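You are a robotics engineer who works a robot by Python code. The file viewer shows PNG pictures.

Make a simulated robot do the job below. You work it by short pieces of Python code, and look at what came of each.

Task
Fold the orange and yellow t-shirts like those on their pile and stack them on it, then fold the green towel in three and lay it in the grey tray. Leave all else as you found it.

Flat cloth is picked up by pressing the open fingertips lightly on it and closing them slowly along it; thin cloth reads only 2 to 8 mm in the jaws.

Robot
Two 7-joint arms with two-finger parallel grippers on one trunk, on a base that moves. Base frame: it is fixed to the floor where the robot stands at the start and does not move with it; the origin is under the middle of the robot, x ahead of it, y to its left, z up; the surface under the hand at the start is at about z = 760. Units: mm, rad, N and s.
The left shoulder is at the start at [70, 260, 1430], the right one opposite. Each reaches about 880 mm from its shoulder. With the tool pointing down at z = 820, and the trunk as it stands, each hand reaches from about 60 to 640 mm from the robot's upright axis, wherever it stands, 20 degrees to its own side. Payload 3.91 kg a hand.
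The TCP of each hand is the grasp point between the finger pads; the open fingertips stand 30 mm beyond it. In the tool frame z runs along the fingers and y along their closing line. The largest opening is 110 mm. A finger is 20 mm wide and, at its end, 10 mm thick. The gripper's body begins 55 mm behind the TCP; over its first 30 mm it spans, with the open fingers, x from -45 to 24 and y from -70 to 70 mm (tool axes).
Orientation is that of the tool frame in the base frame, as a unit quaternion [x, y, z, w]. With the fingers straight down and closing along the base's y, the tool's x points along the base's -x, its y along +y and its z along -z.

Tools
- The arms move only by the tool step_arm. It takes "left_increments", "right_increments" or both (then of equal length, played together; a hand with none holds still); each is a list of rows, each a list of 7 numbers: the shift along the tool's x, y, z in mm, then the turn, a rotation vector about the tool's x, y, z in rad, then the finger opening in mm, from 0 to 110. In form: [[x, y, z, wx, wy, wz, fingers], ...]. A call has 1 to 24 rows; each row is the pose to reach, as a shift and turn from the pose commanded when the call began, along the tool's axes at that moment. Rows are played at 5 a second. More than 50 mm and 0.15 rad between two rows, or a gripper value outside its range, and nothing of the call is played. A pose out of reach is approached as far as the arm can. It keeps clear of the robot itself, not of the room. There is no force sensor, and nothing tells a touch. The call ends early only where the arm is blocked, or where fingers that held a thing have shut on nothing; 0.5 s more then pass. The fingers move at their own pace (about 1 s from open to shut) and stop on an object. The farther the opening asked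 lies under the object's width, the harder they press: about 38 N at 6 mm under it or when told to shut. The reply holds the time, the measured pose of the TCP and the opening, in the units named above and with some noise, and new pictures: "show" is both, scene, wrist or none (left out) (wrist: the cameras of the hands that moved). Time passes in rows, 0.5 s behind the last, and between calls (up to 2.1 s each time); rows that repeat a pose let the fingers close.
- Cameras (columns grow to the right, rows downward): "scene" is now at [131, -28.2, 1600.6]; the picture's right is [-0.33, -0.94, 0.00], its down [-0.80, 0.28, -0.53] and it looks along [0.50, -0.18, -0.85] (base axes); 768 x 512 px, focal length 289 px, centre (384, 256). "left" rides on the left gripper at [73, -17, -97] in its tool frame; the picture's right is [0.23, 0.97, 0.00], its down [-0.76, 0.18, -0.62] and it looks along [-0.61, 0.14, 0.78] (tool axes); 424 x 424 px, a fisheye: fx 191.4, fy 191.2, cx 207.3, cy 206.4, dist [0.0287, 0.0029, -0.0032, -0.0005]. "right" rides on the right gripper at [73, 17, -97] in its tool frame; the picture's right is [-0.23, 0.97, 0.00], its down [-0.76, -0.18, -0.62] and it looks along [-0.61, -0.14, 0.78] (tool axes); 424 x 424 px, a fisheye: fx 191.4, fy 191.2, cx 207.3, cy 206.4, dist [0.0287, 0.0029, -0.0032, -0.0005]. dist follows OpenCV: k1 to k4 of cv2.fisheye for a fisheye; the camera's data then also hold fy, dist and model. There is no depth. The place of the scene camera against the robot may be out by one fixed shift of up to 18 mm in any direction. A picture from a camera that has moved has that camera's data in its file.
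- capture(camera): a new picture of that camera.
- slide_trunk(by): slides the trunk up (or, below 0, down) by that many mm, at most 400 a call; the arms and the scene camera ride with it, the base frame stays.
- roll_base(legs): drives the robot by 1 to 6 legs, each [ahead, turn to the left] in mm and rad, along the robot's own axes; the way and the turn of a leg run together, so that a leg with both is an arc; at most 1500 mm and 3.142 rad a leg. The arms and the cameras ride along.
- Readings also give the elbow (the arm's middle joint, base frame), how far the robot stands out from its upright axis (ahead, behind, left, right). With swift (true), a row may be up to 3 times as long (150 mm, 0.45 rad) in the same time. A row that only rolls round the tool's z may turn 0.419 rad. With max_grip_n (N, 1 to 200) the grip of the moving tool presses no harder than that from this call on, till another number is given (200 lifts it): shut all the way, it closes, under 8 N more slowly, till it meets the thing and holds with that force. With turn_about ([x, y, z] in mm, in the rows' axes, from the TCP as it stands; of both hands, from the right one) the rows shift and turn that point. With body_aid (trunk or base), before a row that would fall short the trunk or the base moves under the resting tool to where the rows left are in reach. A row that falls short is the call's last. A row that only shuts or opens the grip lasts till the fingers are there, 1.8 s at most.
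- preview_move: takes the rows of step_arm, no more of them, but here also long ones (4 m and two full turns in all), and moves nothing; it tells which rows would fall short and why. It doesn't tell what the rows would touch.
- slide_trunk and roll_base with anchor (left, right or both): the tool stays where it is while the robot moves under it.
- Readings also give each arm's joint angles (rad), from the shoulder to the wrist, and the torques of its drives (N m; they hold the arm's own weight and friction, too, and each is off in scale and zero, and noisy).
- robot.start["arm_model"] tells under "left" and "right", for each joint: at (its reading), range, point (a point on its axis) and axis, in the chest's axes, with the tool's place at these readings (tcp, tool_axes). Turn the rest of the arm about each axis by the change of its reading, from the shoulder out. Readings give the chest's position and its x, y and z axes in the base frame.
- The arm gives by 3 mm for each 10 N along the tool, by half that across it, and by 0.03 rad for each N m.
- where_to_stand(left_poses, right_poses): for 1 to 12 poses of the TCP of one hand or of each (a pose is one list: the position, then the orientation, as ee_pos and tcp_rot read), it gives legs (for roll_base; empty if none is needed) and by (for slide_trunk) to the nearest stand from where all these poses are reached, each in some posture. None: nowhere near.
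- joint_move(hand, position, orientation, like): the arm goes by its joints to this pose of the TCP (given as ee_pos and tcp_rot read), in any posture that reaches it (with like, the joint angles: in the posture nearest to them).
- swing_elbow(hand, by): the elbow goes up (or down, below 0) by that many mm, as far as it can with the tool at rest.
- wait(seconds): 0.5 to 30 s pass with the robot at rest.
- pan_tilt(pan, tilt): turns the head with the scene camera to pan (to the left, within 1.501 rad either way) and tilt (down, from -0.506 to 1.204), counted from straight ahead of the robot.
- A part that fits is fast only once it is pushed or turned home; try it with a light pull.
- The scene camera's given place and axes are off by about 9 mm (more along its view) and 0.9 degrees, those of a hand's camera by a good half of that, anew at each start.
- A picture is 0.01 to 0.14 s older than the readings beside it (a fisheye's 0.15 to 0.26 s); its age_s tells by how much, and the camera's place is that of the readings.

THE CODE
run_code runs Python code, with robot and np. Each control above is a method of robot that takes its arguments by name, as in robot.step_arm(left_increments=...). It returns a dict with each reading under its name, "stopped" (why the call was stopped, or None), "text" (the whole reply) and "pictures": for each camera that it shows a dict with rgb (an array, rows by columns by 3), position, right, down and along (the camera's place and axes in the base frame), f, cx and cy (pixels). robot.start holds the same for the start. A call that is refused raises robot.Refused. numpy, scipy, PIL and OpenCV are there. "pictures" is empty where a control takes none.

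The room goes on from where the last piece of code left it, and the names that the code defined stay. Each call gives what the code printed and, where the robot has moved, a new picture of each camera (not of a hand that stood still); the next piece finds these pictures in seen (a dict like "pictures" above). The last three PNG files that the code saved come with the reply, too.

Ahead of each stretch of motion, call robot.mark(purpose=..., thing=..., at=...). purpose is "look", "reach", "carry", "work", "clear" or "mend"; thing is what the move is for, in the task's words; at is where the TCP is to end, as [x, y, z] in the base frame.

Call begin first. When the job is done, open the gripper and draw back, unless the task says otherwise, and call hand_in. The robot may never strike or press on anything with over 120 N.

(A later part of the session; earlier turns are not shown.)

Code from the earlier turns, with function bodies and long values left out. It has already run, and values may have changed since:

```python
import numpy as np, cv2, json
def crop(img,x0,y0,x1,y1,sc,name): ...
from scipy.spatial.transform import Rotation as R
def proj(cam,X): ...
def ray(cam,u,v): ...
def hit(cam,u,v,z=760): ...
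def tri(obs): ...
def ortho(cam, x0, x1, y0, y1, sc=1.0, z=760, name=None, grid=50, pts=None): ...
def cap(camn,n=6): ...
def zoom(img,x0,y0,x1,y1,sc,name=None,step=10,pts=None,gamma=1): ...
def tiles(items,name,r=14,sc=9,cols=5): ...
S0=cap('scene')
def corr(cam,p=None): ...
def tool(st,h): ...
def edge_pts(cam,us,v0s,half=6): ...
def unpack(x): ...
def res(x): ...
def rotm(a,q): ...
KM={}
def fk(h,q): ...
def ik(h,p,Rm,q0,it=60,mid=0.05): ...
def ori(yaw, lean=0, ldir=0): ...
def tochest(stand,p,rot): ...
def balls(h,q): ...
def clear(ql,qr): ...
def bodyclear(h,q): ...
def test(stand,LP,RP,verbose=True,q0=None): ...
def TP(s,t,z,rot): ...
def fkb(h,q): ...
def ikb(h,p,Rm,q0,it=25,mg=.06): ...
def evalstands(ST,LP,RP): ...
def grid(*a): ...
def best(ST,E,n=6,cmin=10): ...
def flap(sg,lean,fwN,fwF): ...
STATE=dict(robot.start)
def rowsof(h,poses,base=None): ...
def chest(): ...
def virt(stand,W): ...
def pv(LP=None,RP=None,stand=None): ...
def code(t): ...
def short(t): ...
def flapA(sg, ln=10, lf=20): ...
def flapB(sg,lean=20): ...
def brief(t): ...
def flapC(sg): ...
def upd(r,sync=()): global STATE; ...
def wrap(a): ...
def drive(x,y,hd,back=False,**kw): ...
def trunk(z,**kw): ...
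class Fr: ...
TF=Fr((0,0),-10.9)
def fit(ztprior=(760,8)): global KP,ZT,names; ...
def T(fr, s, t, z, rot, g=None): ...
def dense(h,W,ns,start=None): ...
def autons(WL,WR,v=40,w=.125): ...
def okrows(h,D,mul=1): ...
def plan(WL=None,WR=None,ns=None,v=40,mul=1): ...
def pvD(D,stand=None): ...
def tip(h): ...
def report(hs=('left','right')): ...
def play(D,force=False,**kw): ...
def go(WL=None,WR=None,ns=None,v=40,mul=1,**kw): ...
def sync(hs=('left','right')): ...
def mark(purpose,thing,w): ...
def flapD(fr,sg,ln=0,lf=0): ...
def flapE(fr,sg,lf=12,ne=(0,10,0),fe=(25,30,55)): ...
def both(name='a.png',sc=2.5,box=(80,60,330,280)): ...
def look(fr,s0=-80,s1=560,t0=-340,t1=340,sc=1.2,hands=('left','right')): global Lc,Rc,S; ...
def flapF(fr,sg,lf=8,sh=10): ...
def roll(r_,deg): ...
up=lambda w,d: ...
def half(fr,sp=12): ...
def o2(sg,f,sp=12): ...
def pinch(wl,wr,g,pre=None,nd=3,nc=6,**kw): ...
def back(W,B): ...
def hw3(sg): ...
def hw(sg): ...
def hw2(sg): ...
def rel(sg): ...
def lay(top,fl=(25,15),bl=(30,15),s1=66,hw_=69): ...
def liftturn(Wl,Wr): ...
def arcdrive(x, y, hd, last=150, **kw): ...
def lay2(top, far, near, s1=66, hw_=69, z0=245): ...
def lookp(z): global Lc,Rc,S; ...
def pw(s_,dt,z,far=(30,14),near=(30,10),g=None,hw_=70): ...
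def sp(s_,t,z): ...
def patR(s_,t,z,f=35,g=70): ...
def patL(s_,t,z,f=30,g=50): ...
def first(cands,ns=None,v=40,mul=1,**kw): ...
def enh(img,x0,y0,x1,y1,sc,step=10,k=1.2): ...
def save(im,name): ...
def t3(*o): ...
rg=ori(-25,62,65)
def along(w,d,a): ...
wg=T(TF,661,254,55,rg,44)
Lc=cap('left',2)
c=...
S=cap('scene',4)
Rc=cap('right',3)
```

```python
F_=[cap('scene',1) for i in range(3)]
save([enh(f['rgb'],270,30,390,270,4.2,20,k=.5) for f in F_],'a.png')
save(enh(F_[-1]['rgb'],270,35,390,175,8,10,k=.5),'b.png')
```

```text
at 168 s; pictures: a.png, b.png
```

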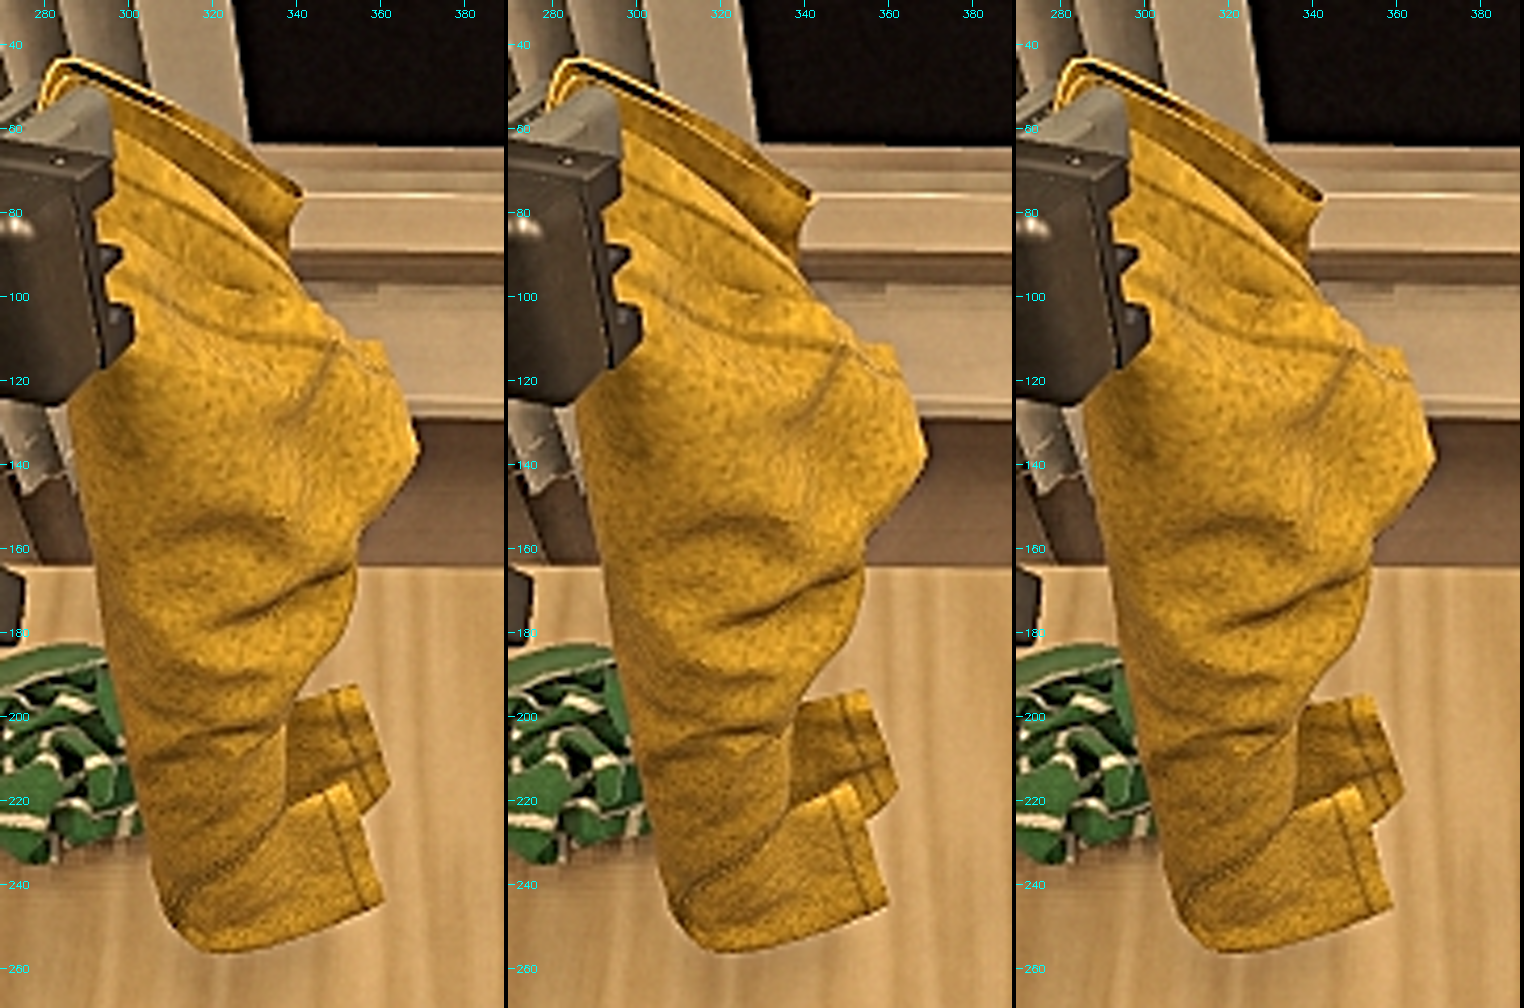

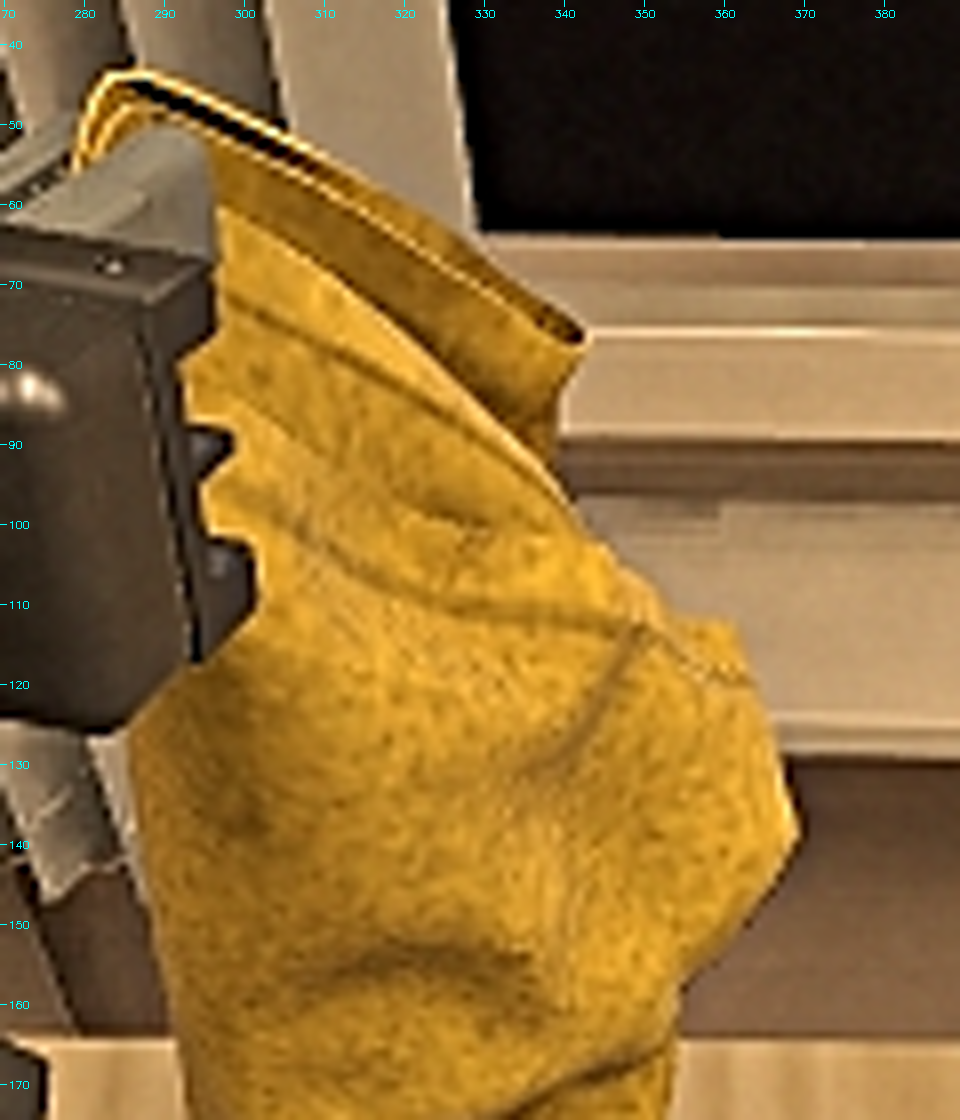

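```python
c=[]
for fl_,fr_ in ((72,50),(65,50),(65,60),(78,60)):
    c.append(([T(TF,810,50,540,ori(-40,(80+fl_)/2,-40)),T(TF,845,30,440,ori(-62,fl_,-62))],[T(TF,670,-240,280,ori(18,38,20),80),T(TF,700,-150,335,ori(38,fr_,38),80)]))
first(c,ns=[6,7])
S=cap('scene',1);Rc=cap('right',1);Lc=cap('left',1)
save([enh(S['rgb'],300,60,460,260,4.5,20,k=.5),enh(Rc['rgb'],70,0,350,280,3.2,20,k=.6)],'a.png')
```

```text
0 left row 4, 5, 6, 7, 8, 9, 10, 11, 12, 13 (row 4: the arm would meet the robot's body; short by 19.0 mm and 0.07 rad
1 left row 5, 6, 7, 8, 9, 10, 11, 12, 13 (row 5: the arm would meet the robot's body; short by 14.0 mm and 0.052 rad
2 left row 5, 6, 7, 8, 9, 10, 11, 12, 13 (row 5: the arm would meet the robot's body; short by 14.0 mm and 0.052 rad | right row 10, 11, 12, 13 (row 10: the arm would meet the robot's body; short by 13.0 mm and 0.07 rad
3 left row 3, 4, 5, 6, 7, 8, 9, 10, 11, 12, 13 (row 3: the arm would meet the robot's body; short by 9.0 mm and 0.035 rad | right row 10, 11, 12, 13 (row 10: the arm would meet the robot's body; short by 13.0 mm and 0.07 rad
at 171 s; pictures: scene, a.png
```

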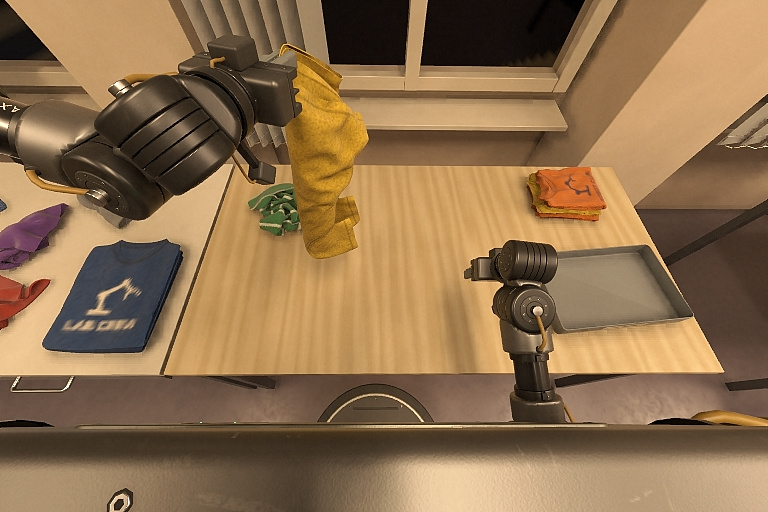

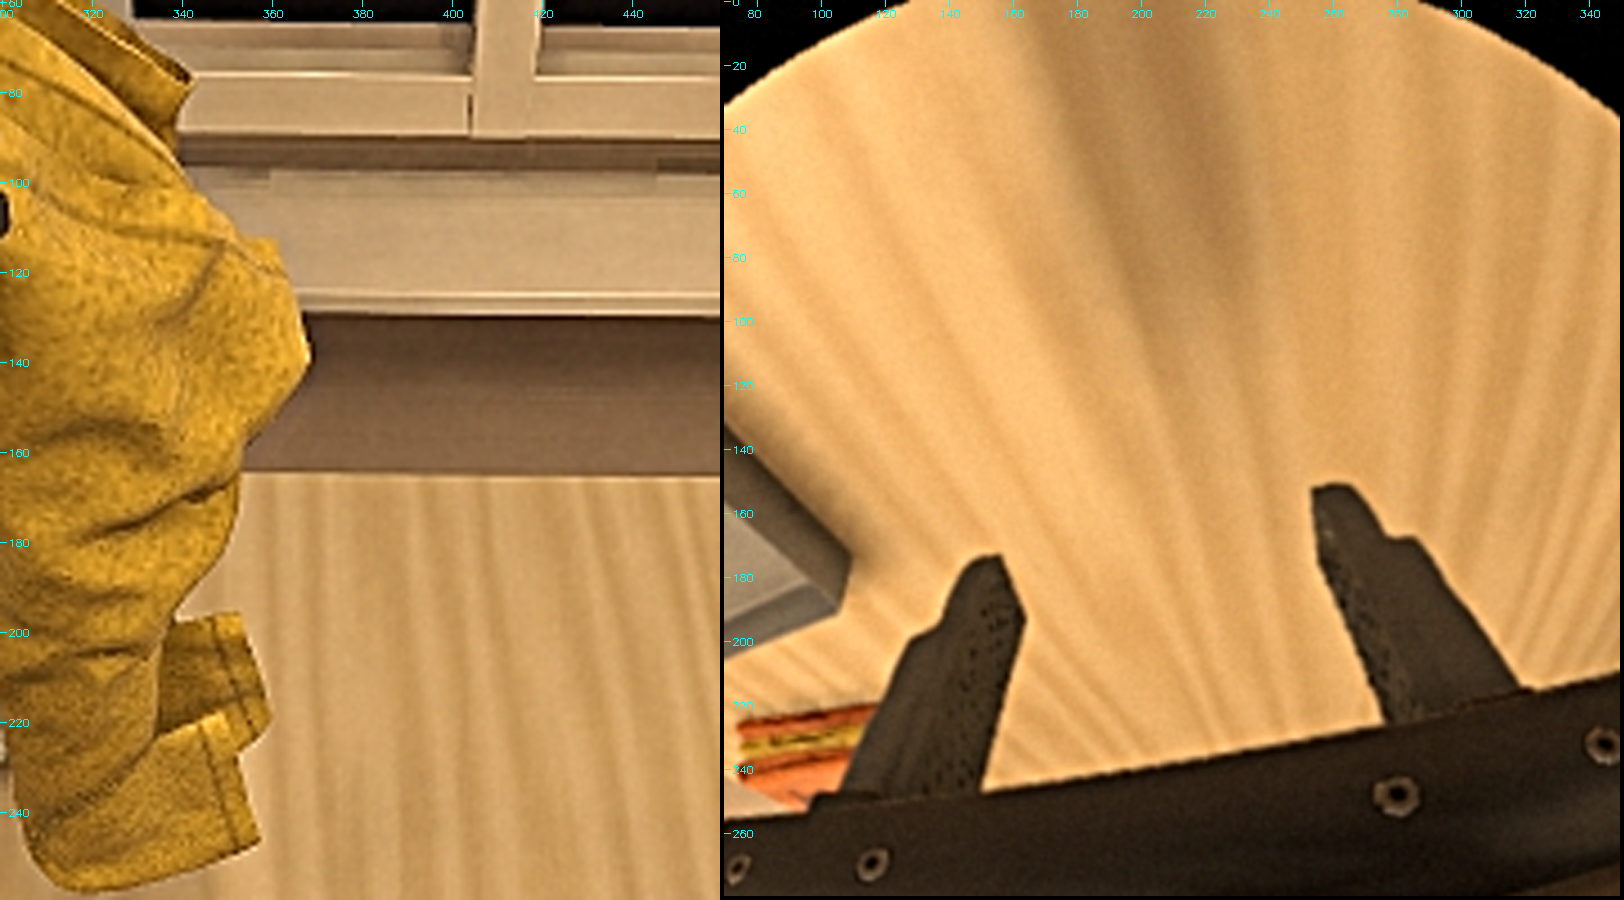

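```python
print(STATE['left_elbow'],TF.inv(STATE['left_elbow']))
for u,v,z in ((845,30,440),(845,100,440),(800,60,470)):
  for f in (45,60,75):
    print((u,v,z),f,[round(short(pvD(plan([T(TF,u,v,z,ori(-15,f,-15)),T(TF,u,v,z,ori(a,f,a))],None)))) for a in (-15,-30,-45,-60)])
print(brief(pvD(plan([T(TF,845,30,440,ori(-15,60,-15)),T(TF,845,30,440,ori(-60,60,-60))],None))))
```

```text
[639.0, 295.0, 1452.0] [ 571.68846173  410.50980832 1452.        ]
(845, 30, 440) 45 [0, 0, 0, 0]
(845, 30, 440) 60 [0, 0, 0, 0]
(845, 30, 440) 75 [0, 0, 0, 0]
(845, 100, 440) 45 [0, 0, 0, 22]
(845, 100, 440) 60 [6, 8, 4, 14]
(845, 100, 440) 75 [0, 0, 0, 0]
(800, 60, 470) 45 [0, 19, 19, 20]
(800, 60, 470) 60 [0, 0, 0, 34]
(800, 60, 470) 75 [16, 16, 25, 26]
every row is in reach
at 171 s; pictures: scene
```

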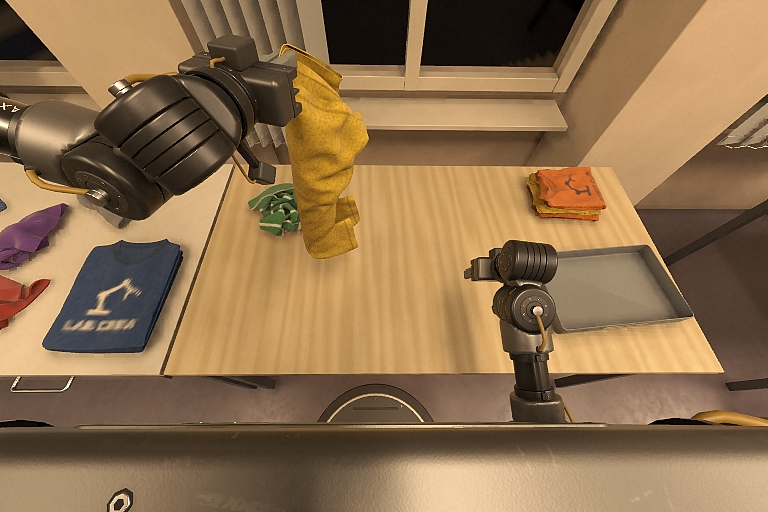

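```python
c=[]
for u,z,fl_ in ((860,560,75),(880,540,70),(860,500,70),(845,450,65)):
    c.append(([T(TF,u,20,z,ori(-18,fl_,-18)),T(TF,850,25,450,ori(-60,68,-60))],[T(TF,670,-240,280,ori(18,38,20),80),T(TF,700,-160,335,ori(38,50,38),80)]))
first(c,ns=[6,7])
S=cap('scene',1);Rc=cap('right',1);Lc=cap('left',1)
save([enh(S['rgb'],300,60,460,260,4.5,20,k=.5),enh(Rc['rgb'],70,0,350,280,3.2,20,k=.6)],'a.png')
```

```text
candidate 0
rows 13
left tip [ 840.7 -135.7 1209.1] err [ 1.3  0.5 -0.9] rot [-0.    -0.001  0.   ] gap 3.9 q [0.852, 0.422, -0.531, 1.525, -1.009, -0.19, 0.918] tq [22.89, 2.52, 6.31, 6.48]
right tip [ 657.3 -289.2 1094.3] err [ 0.1  0.2 -0.8] rot [-0.001 -0.003  0.003] gap 79.6 q [0.255, -0.143, -0.286, 2.152, 1.433, -1.798, -1.71] tq [12.49, -3.64, -0.64, 5.03]
clock 178.5 chest [ 164.7  -72.1  -10.8 1429.6]
at 179 s; pictures: scene, right, left, a.png
```

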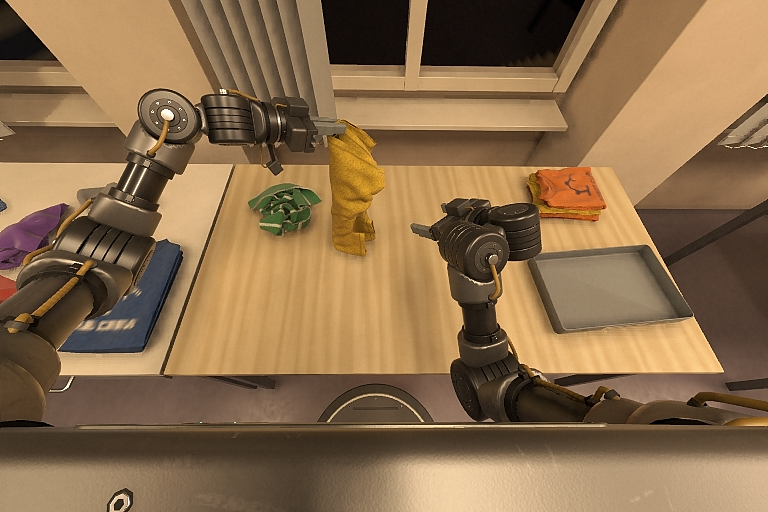

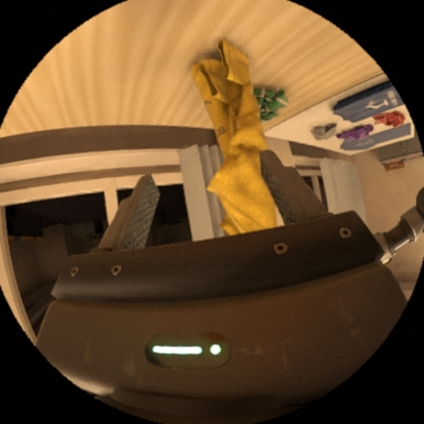

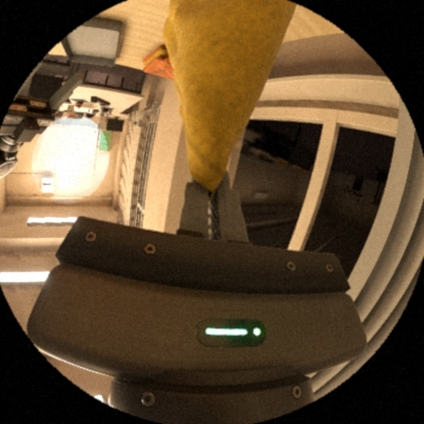

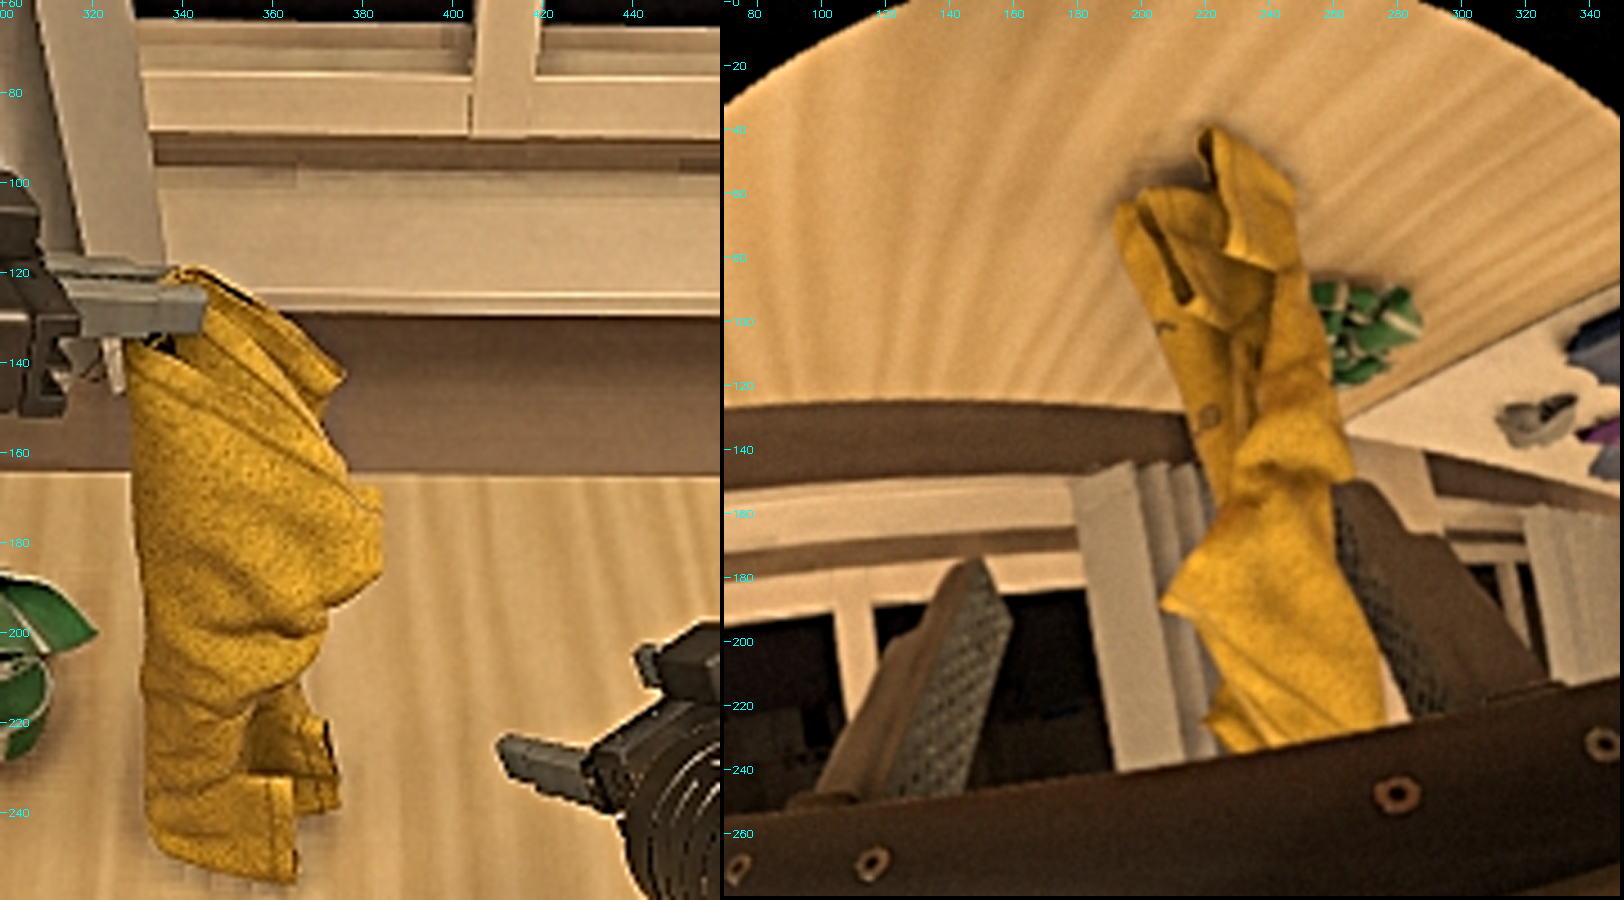

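```python
S=cap('scene',4);Rc=cap('right',4)
print('C1',t3((S,383.5,168),(Rc,207,188)),t3((S,384,186),(Rc,207,188)),t3((S,383.5,168),(Rc,218,193)))
print('fold',t3((S,376,143),(Rc,220,224)))
print('grip',TF.inv(tip('left')))
save([enh(S['rgb'],320,110,400,210,9,10,k=.5),enh(Rc['rgb'],190,120,290,240,7.5,10,k=.8)],'a.png')
```

```text
C1 (array([ 866.2,  -60.7, 1081.7]), [0.7, 0.7]) (array([ 821.9,  -72.4, 1079.8]), [14.2, 14.2]) (array([ 845.7,  -57.7, 1097.2]), [4.6, 4.6])
fold (array([ 875.9,  -41.6, 1148.8]), [1.4, 1.4])
grip [ 851.20803498   25.73908564 1209.07663522]
at 180 s; pictures: a.png
```

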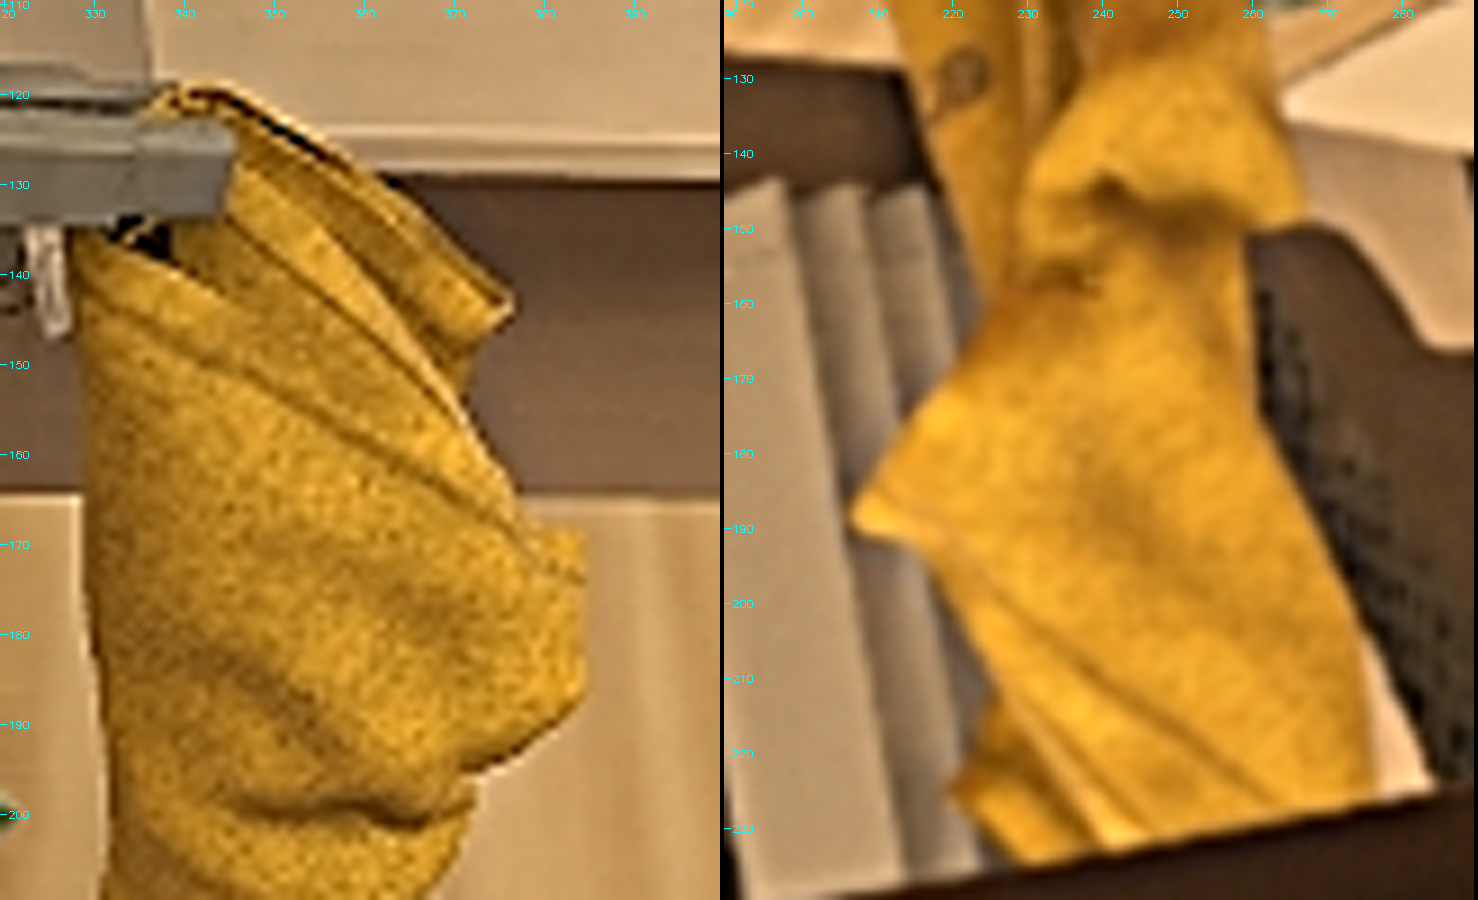

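```python
Rc=cap('right',10)
save([enh(Rc['rgb'],180,30,275,160,8,10,k=1.0)[::-1,::-1].copy(),enh(S['rgb'],320,180,390,265,11,10,k=.5)],'a.png')
print(t3((S,384,186),(Rc,220,172)),t3((S,371,198),(Rc,233,157)))
```

```text
(array([ 819.5,  -61.5, 1066.1]), [1.4, 1.4]) (array([ 809.1,  -32. , 1040.4]), [4.5, 4.5])
at 180 s; pictures: a.png
```

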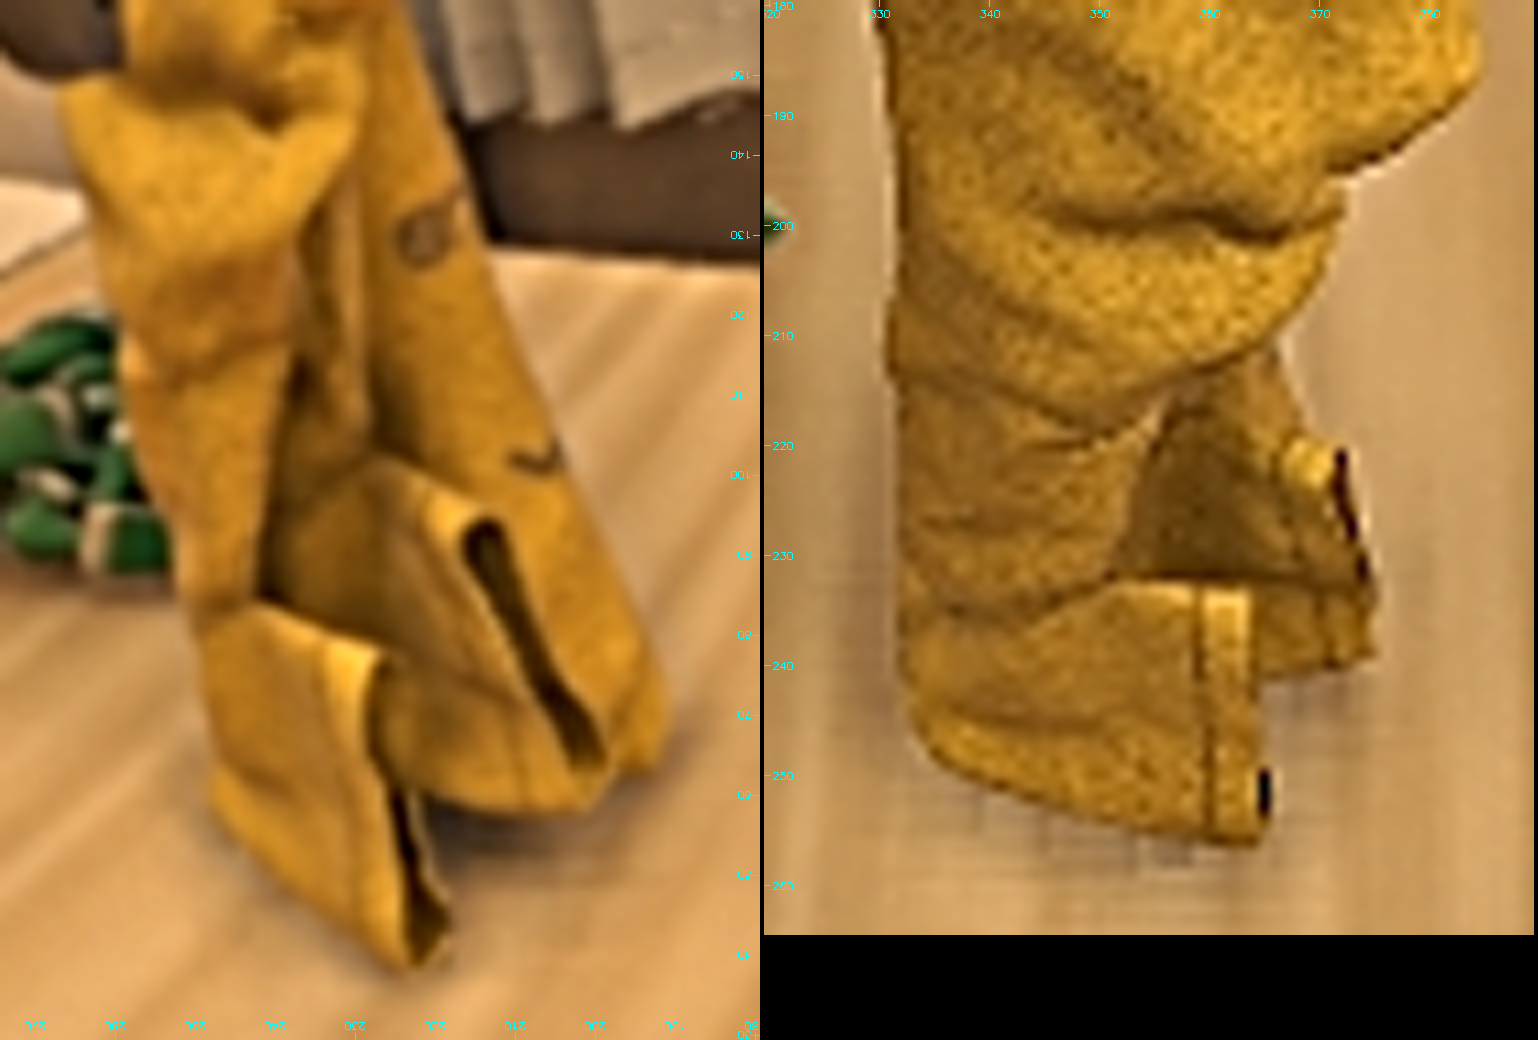

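```python
c=[]
for al,ar,fr_ in ((-85,72,62),(-80,68,58),(-75,62,55)):
    c.append(([T(TF,850,25,462,ori(al,66,al))],[T(TF,800,-150,335,ori(ar,fr_,ar),60)]))
mark('reach','yellow t-shirt',TF.p(840,-60,1090))
first(c,ns=[7])
S=cap('scene',2);Rc=cap('right',2)
save([enh(S['rgb'],320,100,420,230,7,10,k=.5),enh(Rc['rgb'],130,90,290,250,5.5,10,k=.8)],'a.png')
```

```text
0 right row 1, 2, 3, 4, 5, 6, 7 (row 1: the arm would meet the robot's body; short by 13.0 mm and 0.07 rad
1 right row 1, 2, 3, 4, 5, 6, 7 (row 1: the arm would meet the robot's body; short by 13.0 mm and 0.07 rad
2 right row 1, 2, 3, 4, 5, 6, 7 (row 1: the arm would meet the robot's body; short by 12.0 mm and 0.052 rad
at 180 s; pictures: scene, a.png
```

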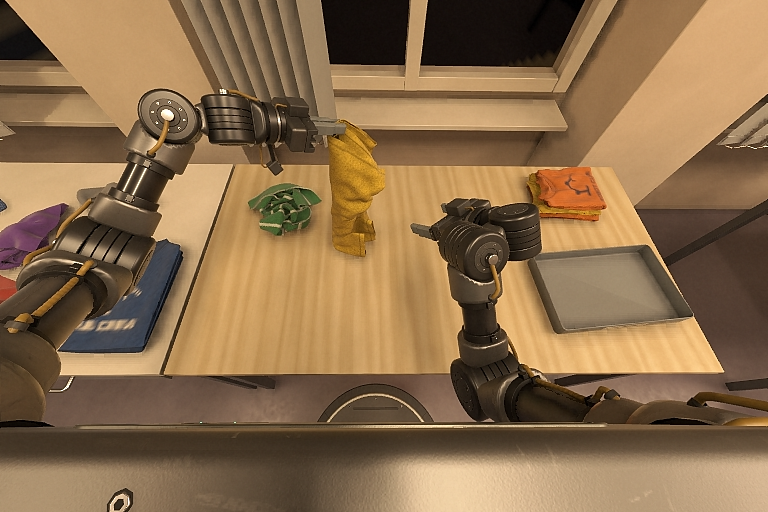

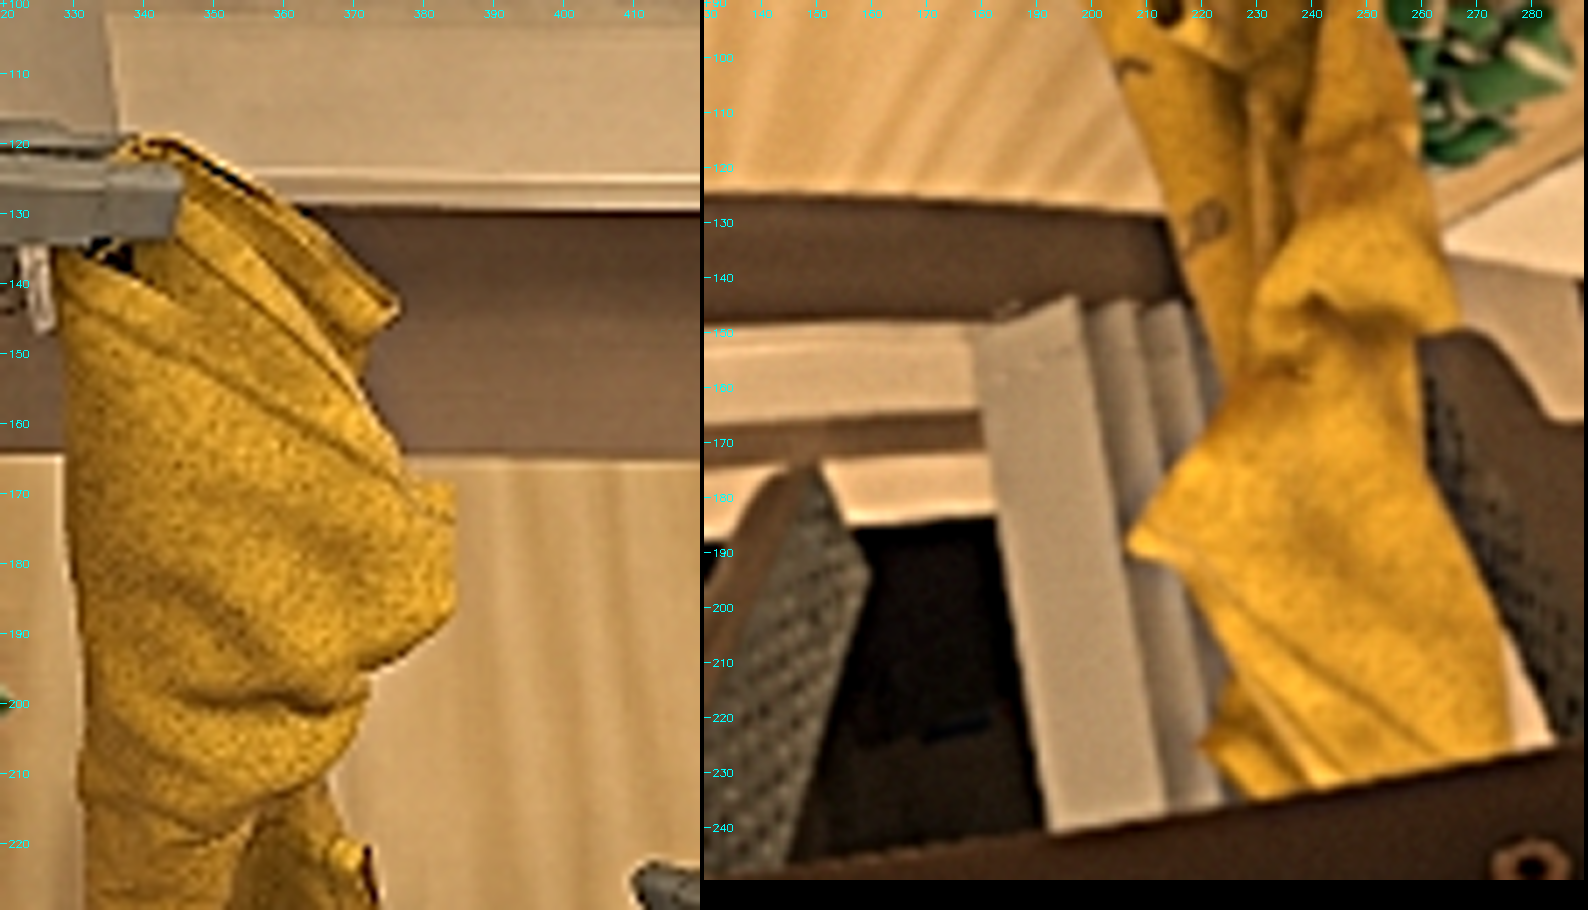

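```python
rng=np.random.default_rng(0)
def postures(h,w,stand=None,n=150,show=True):
    c=chest() if stand is None else stand
    p,Rm=tochest(c,w[0],w[1]);m=KM[h]
    q0=rng.uniform(m['lo']*.7+m['hi']*.3-[0,.8,0,0,0,0,0],m['lo']*.3+m['hi']*.7,(n,7));q0[:,4:6]=rng.uniform(-1.4,1.4,(n,2))
    q,e,B=ikb(h,np.tile(p,(n,1)),np.tile(Rm,(n,1,1)),q0,40,.03)
    q=q[(e<1)&(q[:,1]>-.2)];q=q[np.argsort(q[:,2])];out=[]
    for a in q:
        if not any(np.abs(a-b).max()<.45 for b in out): out.append(a)
    if show:
        for a in out: print('   ',a.round(2),'elbow',fk(h,a)[2][3].round())
    return out
print(STATE['right_joint angles'])
for a,f in ((72,62),(72,85),(60,70)):
    print(a,f);postures('right',T(TF,850,-40,325,ori(a,f,a)))
```

```text
[0.255, -0.143, -0.286, 2.152, 1.433, -1.798, -1.71]
72 62
    [ 1.09  0.39 -1.3   1.17 -0.58  0.23  0.91] elbow [ 395. -375. -159.]
    [ 0.94  0.29 -0.85  1.09 -0.91  0.06  0.62] elbow [ 379. -347. -202.]
    [ 0.82  0.11 -0.29  0.97 -1.22 -0.29  0.3 ] elbow [ 365. -292. -236.]
    [ 0.8  -0.15  0.42  0.85 -1.42 -0.88 -0.07] elbow [ 359. -217. -242.]
72 85
    [ 1.09  0.36 -1.82  1.    0.38  0.58  1.32] elbow [ 389. -366. -176.]
    [ 0.94  0.37 -1.34  1.03 -0.14  0.6   0.91] elbow [ 368. -370. -208.]
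    [ 0.83  0.3  -0.93  0.96 -0.59  0.53  0.54] elbow [ 356. -348. -234.]
    [ 0.78  0.17 -0.47  0.79 -1.02  0.33  0.15] elbow [ 354. -309. -247.]
    [ 0.79  0.04 -0.01  0.58 -1.27  0.01 -0.18] elbow [ 361. -275. -243.]
    [ 0.83 -0.11  0.78  0.41 -1.38 -0.7  -0.56] elbow [ 363. -241. -240.]
    [ 1.22 -0.19  2.05  0.47  1.35 -1.17  2.8 ] elbow [ 418. -214. -143.]
60 70
    [ 1.13  0.46 -1.66  1.36 -0.02  0.06  1.2 ] elbow [ 387. -402. -152.]
    [ 0.88  0.42 -1.12  1.34 -0.41  0.01  0.89] elbow [ 353. -389. -217.]
    [ 0.7   0.28 -0.65  1.3  -0.73 -0.12  0.6 ] elbow [ 327. -347. -265.]
    [ 0.6   0.05 -0.15  1.22 -1.04 -0.37  0.29] elbow [ 308. -276. -295.]
at 180 s; pictures: none, as the robot has not moved
```

```python
c=[]
for w1 in (T(TF,790,-230,310,ori(15,45,10),60),T(TF,800,-260,300,ori(15,45,5),60),T(TF,760,-260,280,ori(10,35,5),60)):
    c.append(([T(TF,850,25,456,ori(-72,67,-72)),T(TF,850,25,462,ori(-85,66,-85))],[w1,T(TF,815,-135,335,ori(72,64,72),60)]))
first(c,ns=[5,7])
S=cap('scene',2);Rc=cap('right',2)
save([enh(S['rgb'],320,100,420,230,7,10,k=.5),enh(Rc['rgb'],130,90,290,250,5.5,10,k=.8)],'a.png')
```

```text
0 right row 1, 2, 3, 4, 5, 6, 7, 8, 9, 10, 11, 12, 13, 14 (row 1: the arm would meet the robot's body; short by 18.0 mm and 0.052 rad
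1 right row 1, 2, 3, 4, 5, 6, 7, 8, 9, 10, 11, 12, 13, 14 (row 1: the arm would meet the robot's body; short by 20.0 mm and 0.052 rad
2 right row 7, 8, 9, 10, 11, 12, 13, 14 (row 7: the arm would meet the robot's body; short by 8.0 mm and 0.14 rad
at 180 s; pictures: scene, a.png
```

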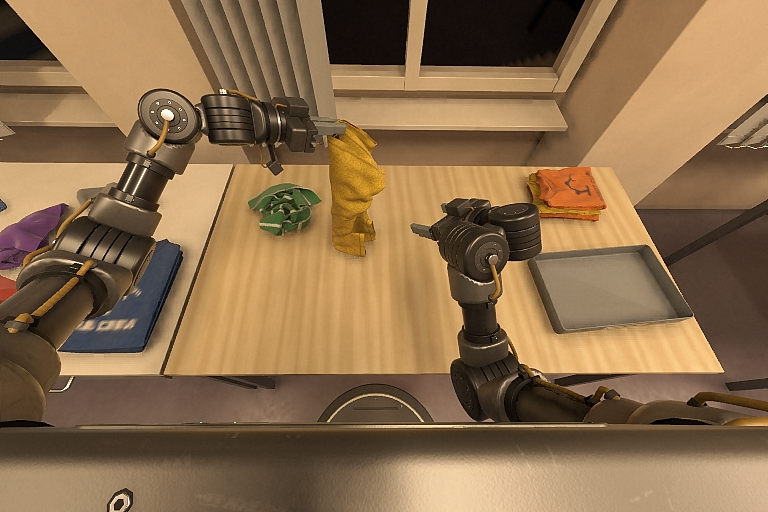

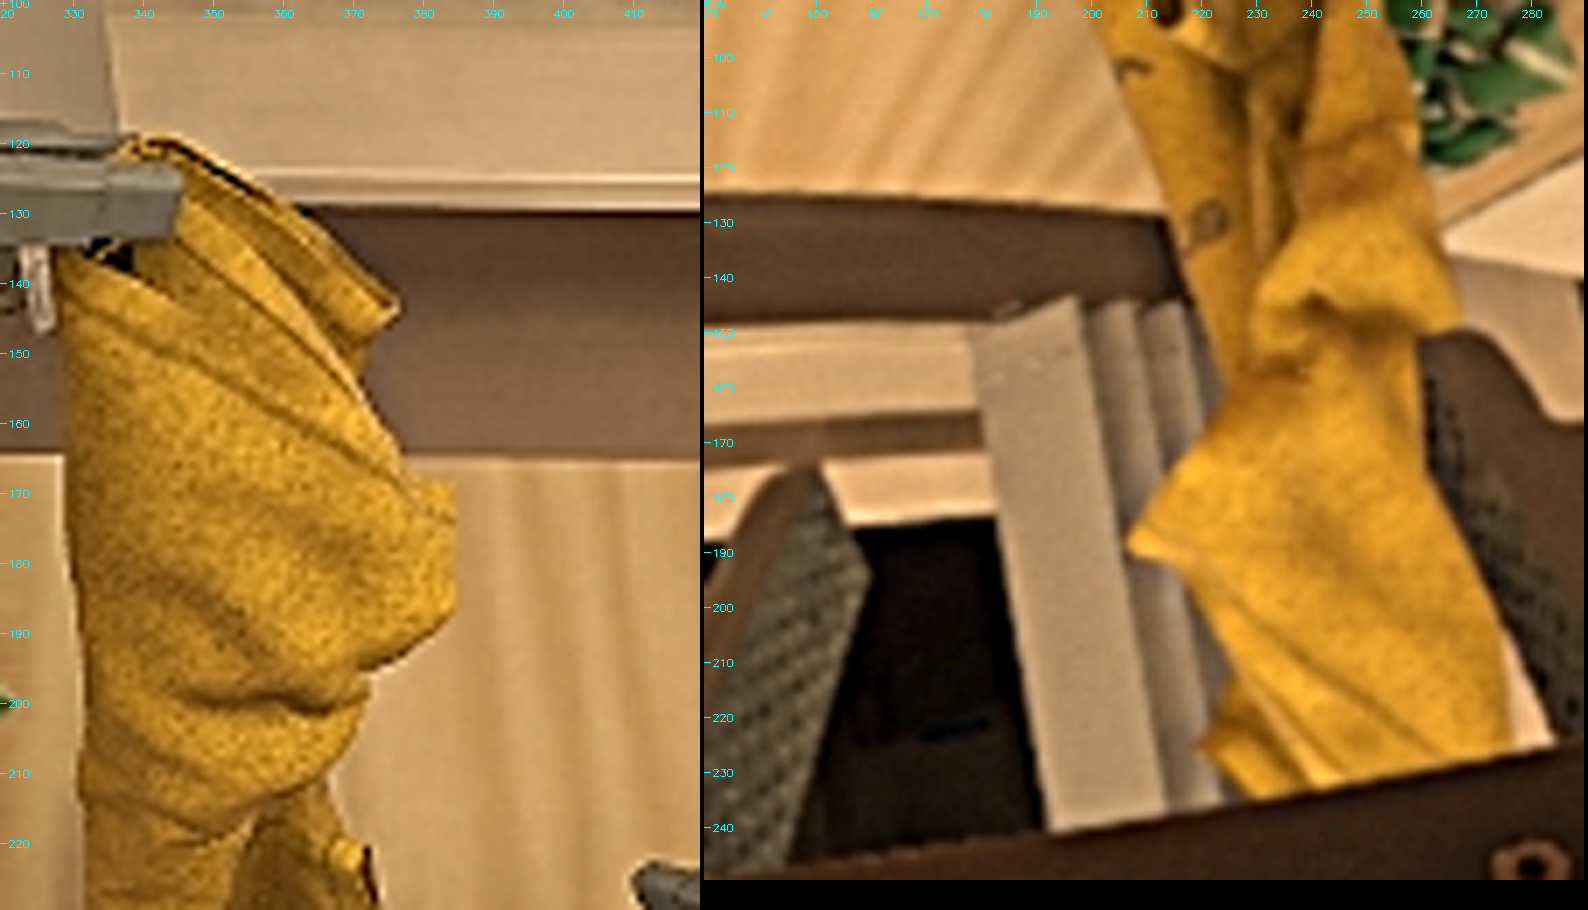

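```python
def jpath(h,q1,n=8,fr=None):
    c=chest();Rz=R.from_euler('z',c[2],degrees=True);q0=np.array(STATE[h+'_joint angles']);out=[]
    for k in np.linspace(0,1,n):
        t,Rc_,P_,A_=fk(h,q0+(np.array(q1)-q0)*k);p=Rz.apply(t+30*Rc_[:,2])+c[[0,1,3]];out.append((fr or TF).inv(p).round())
    return np.array(out)
def jmove(h,w,like):
    r=upd(robot.joint_move(hand=h,position=[float(a) for a in w[0]],orientation=[float(a) for a in w[1].as_quat()],like=[float(a) for a in like]),(h,));report((h,));return r
wp=T(TF,812,-145,335,ori(72,64,72),60)
Q=postures('right',wp);q1=min(Q,key=lambda q:abs(q[2]+.7));print(q1.round(2));pth=jpath('right',q1);print(pth)
if pth[:,1].max()<-110 and pth[:,2].min()>950:
    jmove('right',wp,q1)
    go([T(TF,850,25,462,ori(-85,66,-85))],[(*wp[:2],60)],ns=[5])
    S=cap('scene',2);Rc=cap('right',2)
    save([enh(S['rgb'],320,100,420,230,7,10,k=.5),enh(Rc['rgb'],130,90,290,250,5.5,10,k=.8)],'a.png')
```

```text
[ 1.3   0.68 -1.84  1.44 -0.1   0.37  1.19] elbow [ 370. -475.  -91.]
    [ 1.07  0.68 -1.35  1.41 -0.5   0.32  0.95] elbow [ 348. -474. -146.]
    [ 0.87  0.59 -0.9   1.36 -0.85  0.2   0.73] elbow [ 333. -450. -196.]
[ 0.87  0.59 -0.9   1.36 -0.85  0.2   0.73]
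[[ 700. -159. 1095.]
 [ 773. -215. 1113.]
 [ 845. -235. 1168.]
 [ 898. -207. 1222.]
 [ 920. -151. 1240.]
 [ 910. -105. 1210.]
 [ 872. -101. 1149.]
 [ 812. -145. 1095.]]
at 180 s; pictures: none, as the robot has not moved
```

```python
wq=T(TF,800,-195,330,ori(62,60,62),60)
Q=postures('right',wq,show=False);q1=min(Q,key=lambda q:abs(q[2]+.7));print(q1.round(2));pth=jpath('right',q1);print(pth.T)
if pth[:,1].max()<-130 and pth[:,2].min()>950:
    jmove('right',wq,q1)
    go([T(TF,850,25,462,ori(-85,66,-85))],[(*wp[:2],60)],ns=[5])
    S=cap('scene',2);Rc=cap('right',2)
    save([enh(S['rgb'],320,100,420,230,7,10,k=.5),enh(Rc['rgb'],130,90,290,250,5.5,10,k=.8)],'a.png')
```

```text
[ 0.71  0.66 -0.67  1.55 -0.91 -0.03  0.82]
[[ 700.  763.  827.  877.  902.  898.  863.  800.]
 [-159. -226. -261. -253. -214. -175. -164. -195.]
 [1095. 1107. 1153. 1202. 1223. 1200. 1147. 1090.]]
right tip [ 748.6 -342.4 1090.3] err [0. 0. 0.] rot [0. 0. 0.] gap 79.6 q [0.703, 0.651, -0.658, 1.543, -0.925, -0.035, 0.808] tq [19.16, 7.25, 7.54, 4.38]
clock 183.8 chest [ 164.3  -72.4  -10.8 1430.1]
rows 5
left tip [ 839.7 -136.3 1221.4] err [ 0.2 -0.2 -0.5] rot [ 0.002 -0.     0.004] gap 3.8 q [1.208, 0.368, -0.806, 0.944, -1.272, 0.354, 0.538] tq [25.52, 1.96, 6.89, 5.6]
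right tip [ 770.3 -296.5 1093.7] err [ 0.3 -0.6 -1.3] rot [-0.     0.001 -0.002] gap 59.5 q [0.815, 0.534, -0.735, 1.323, -0.979, 0.143, 0.651] tq [21.43, 4.21, 6.54, 4.35]
clock 186.0 chest [ 164.   -72.3  -10.8 1430.1]
at 186 s; pictures: scene, right, left, a.png
```

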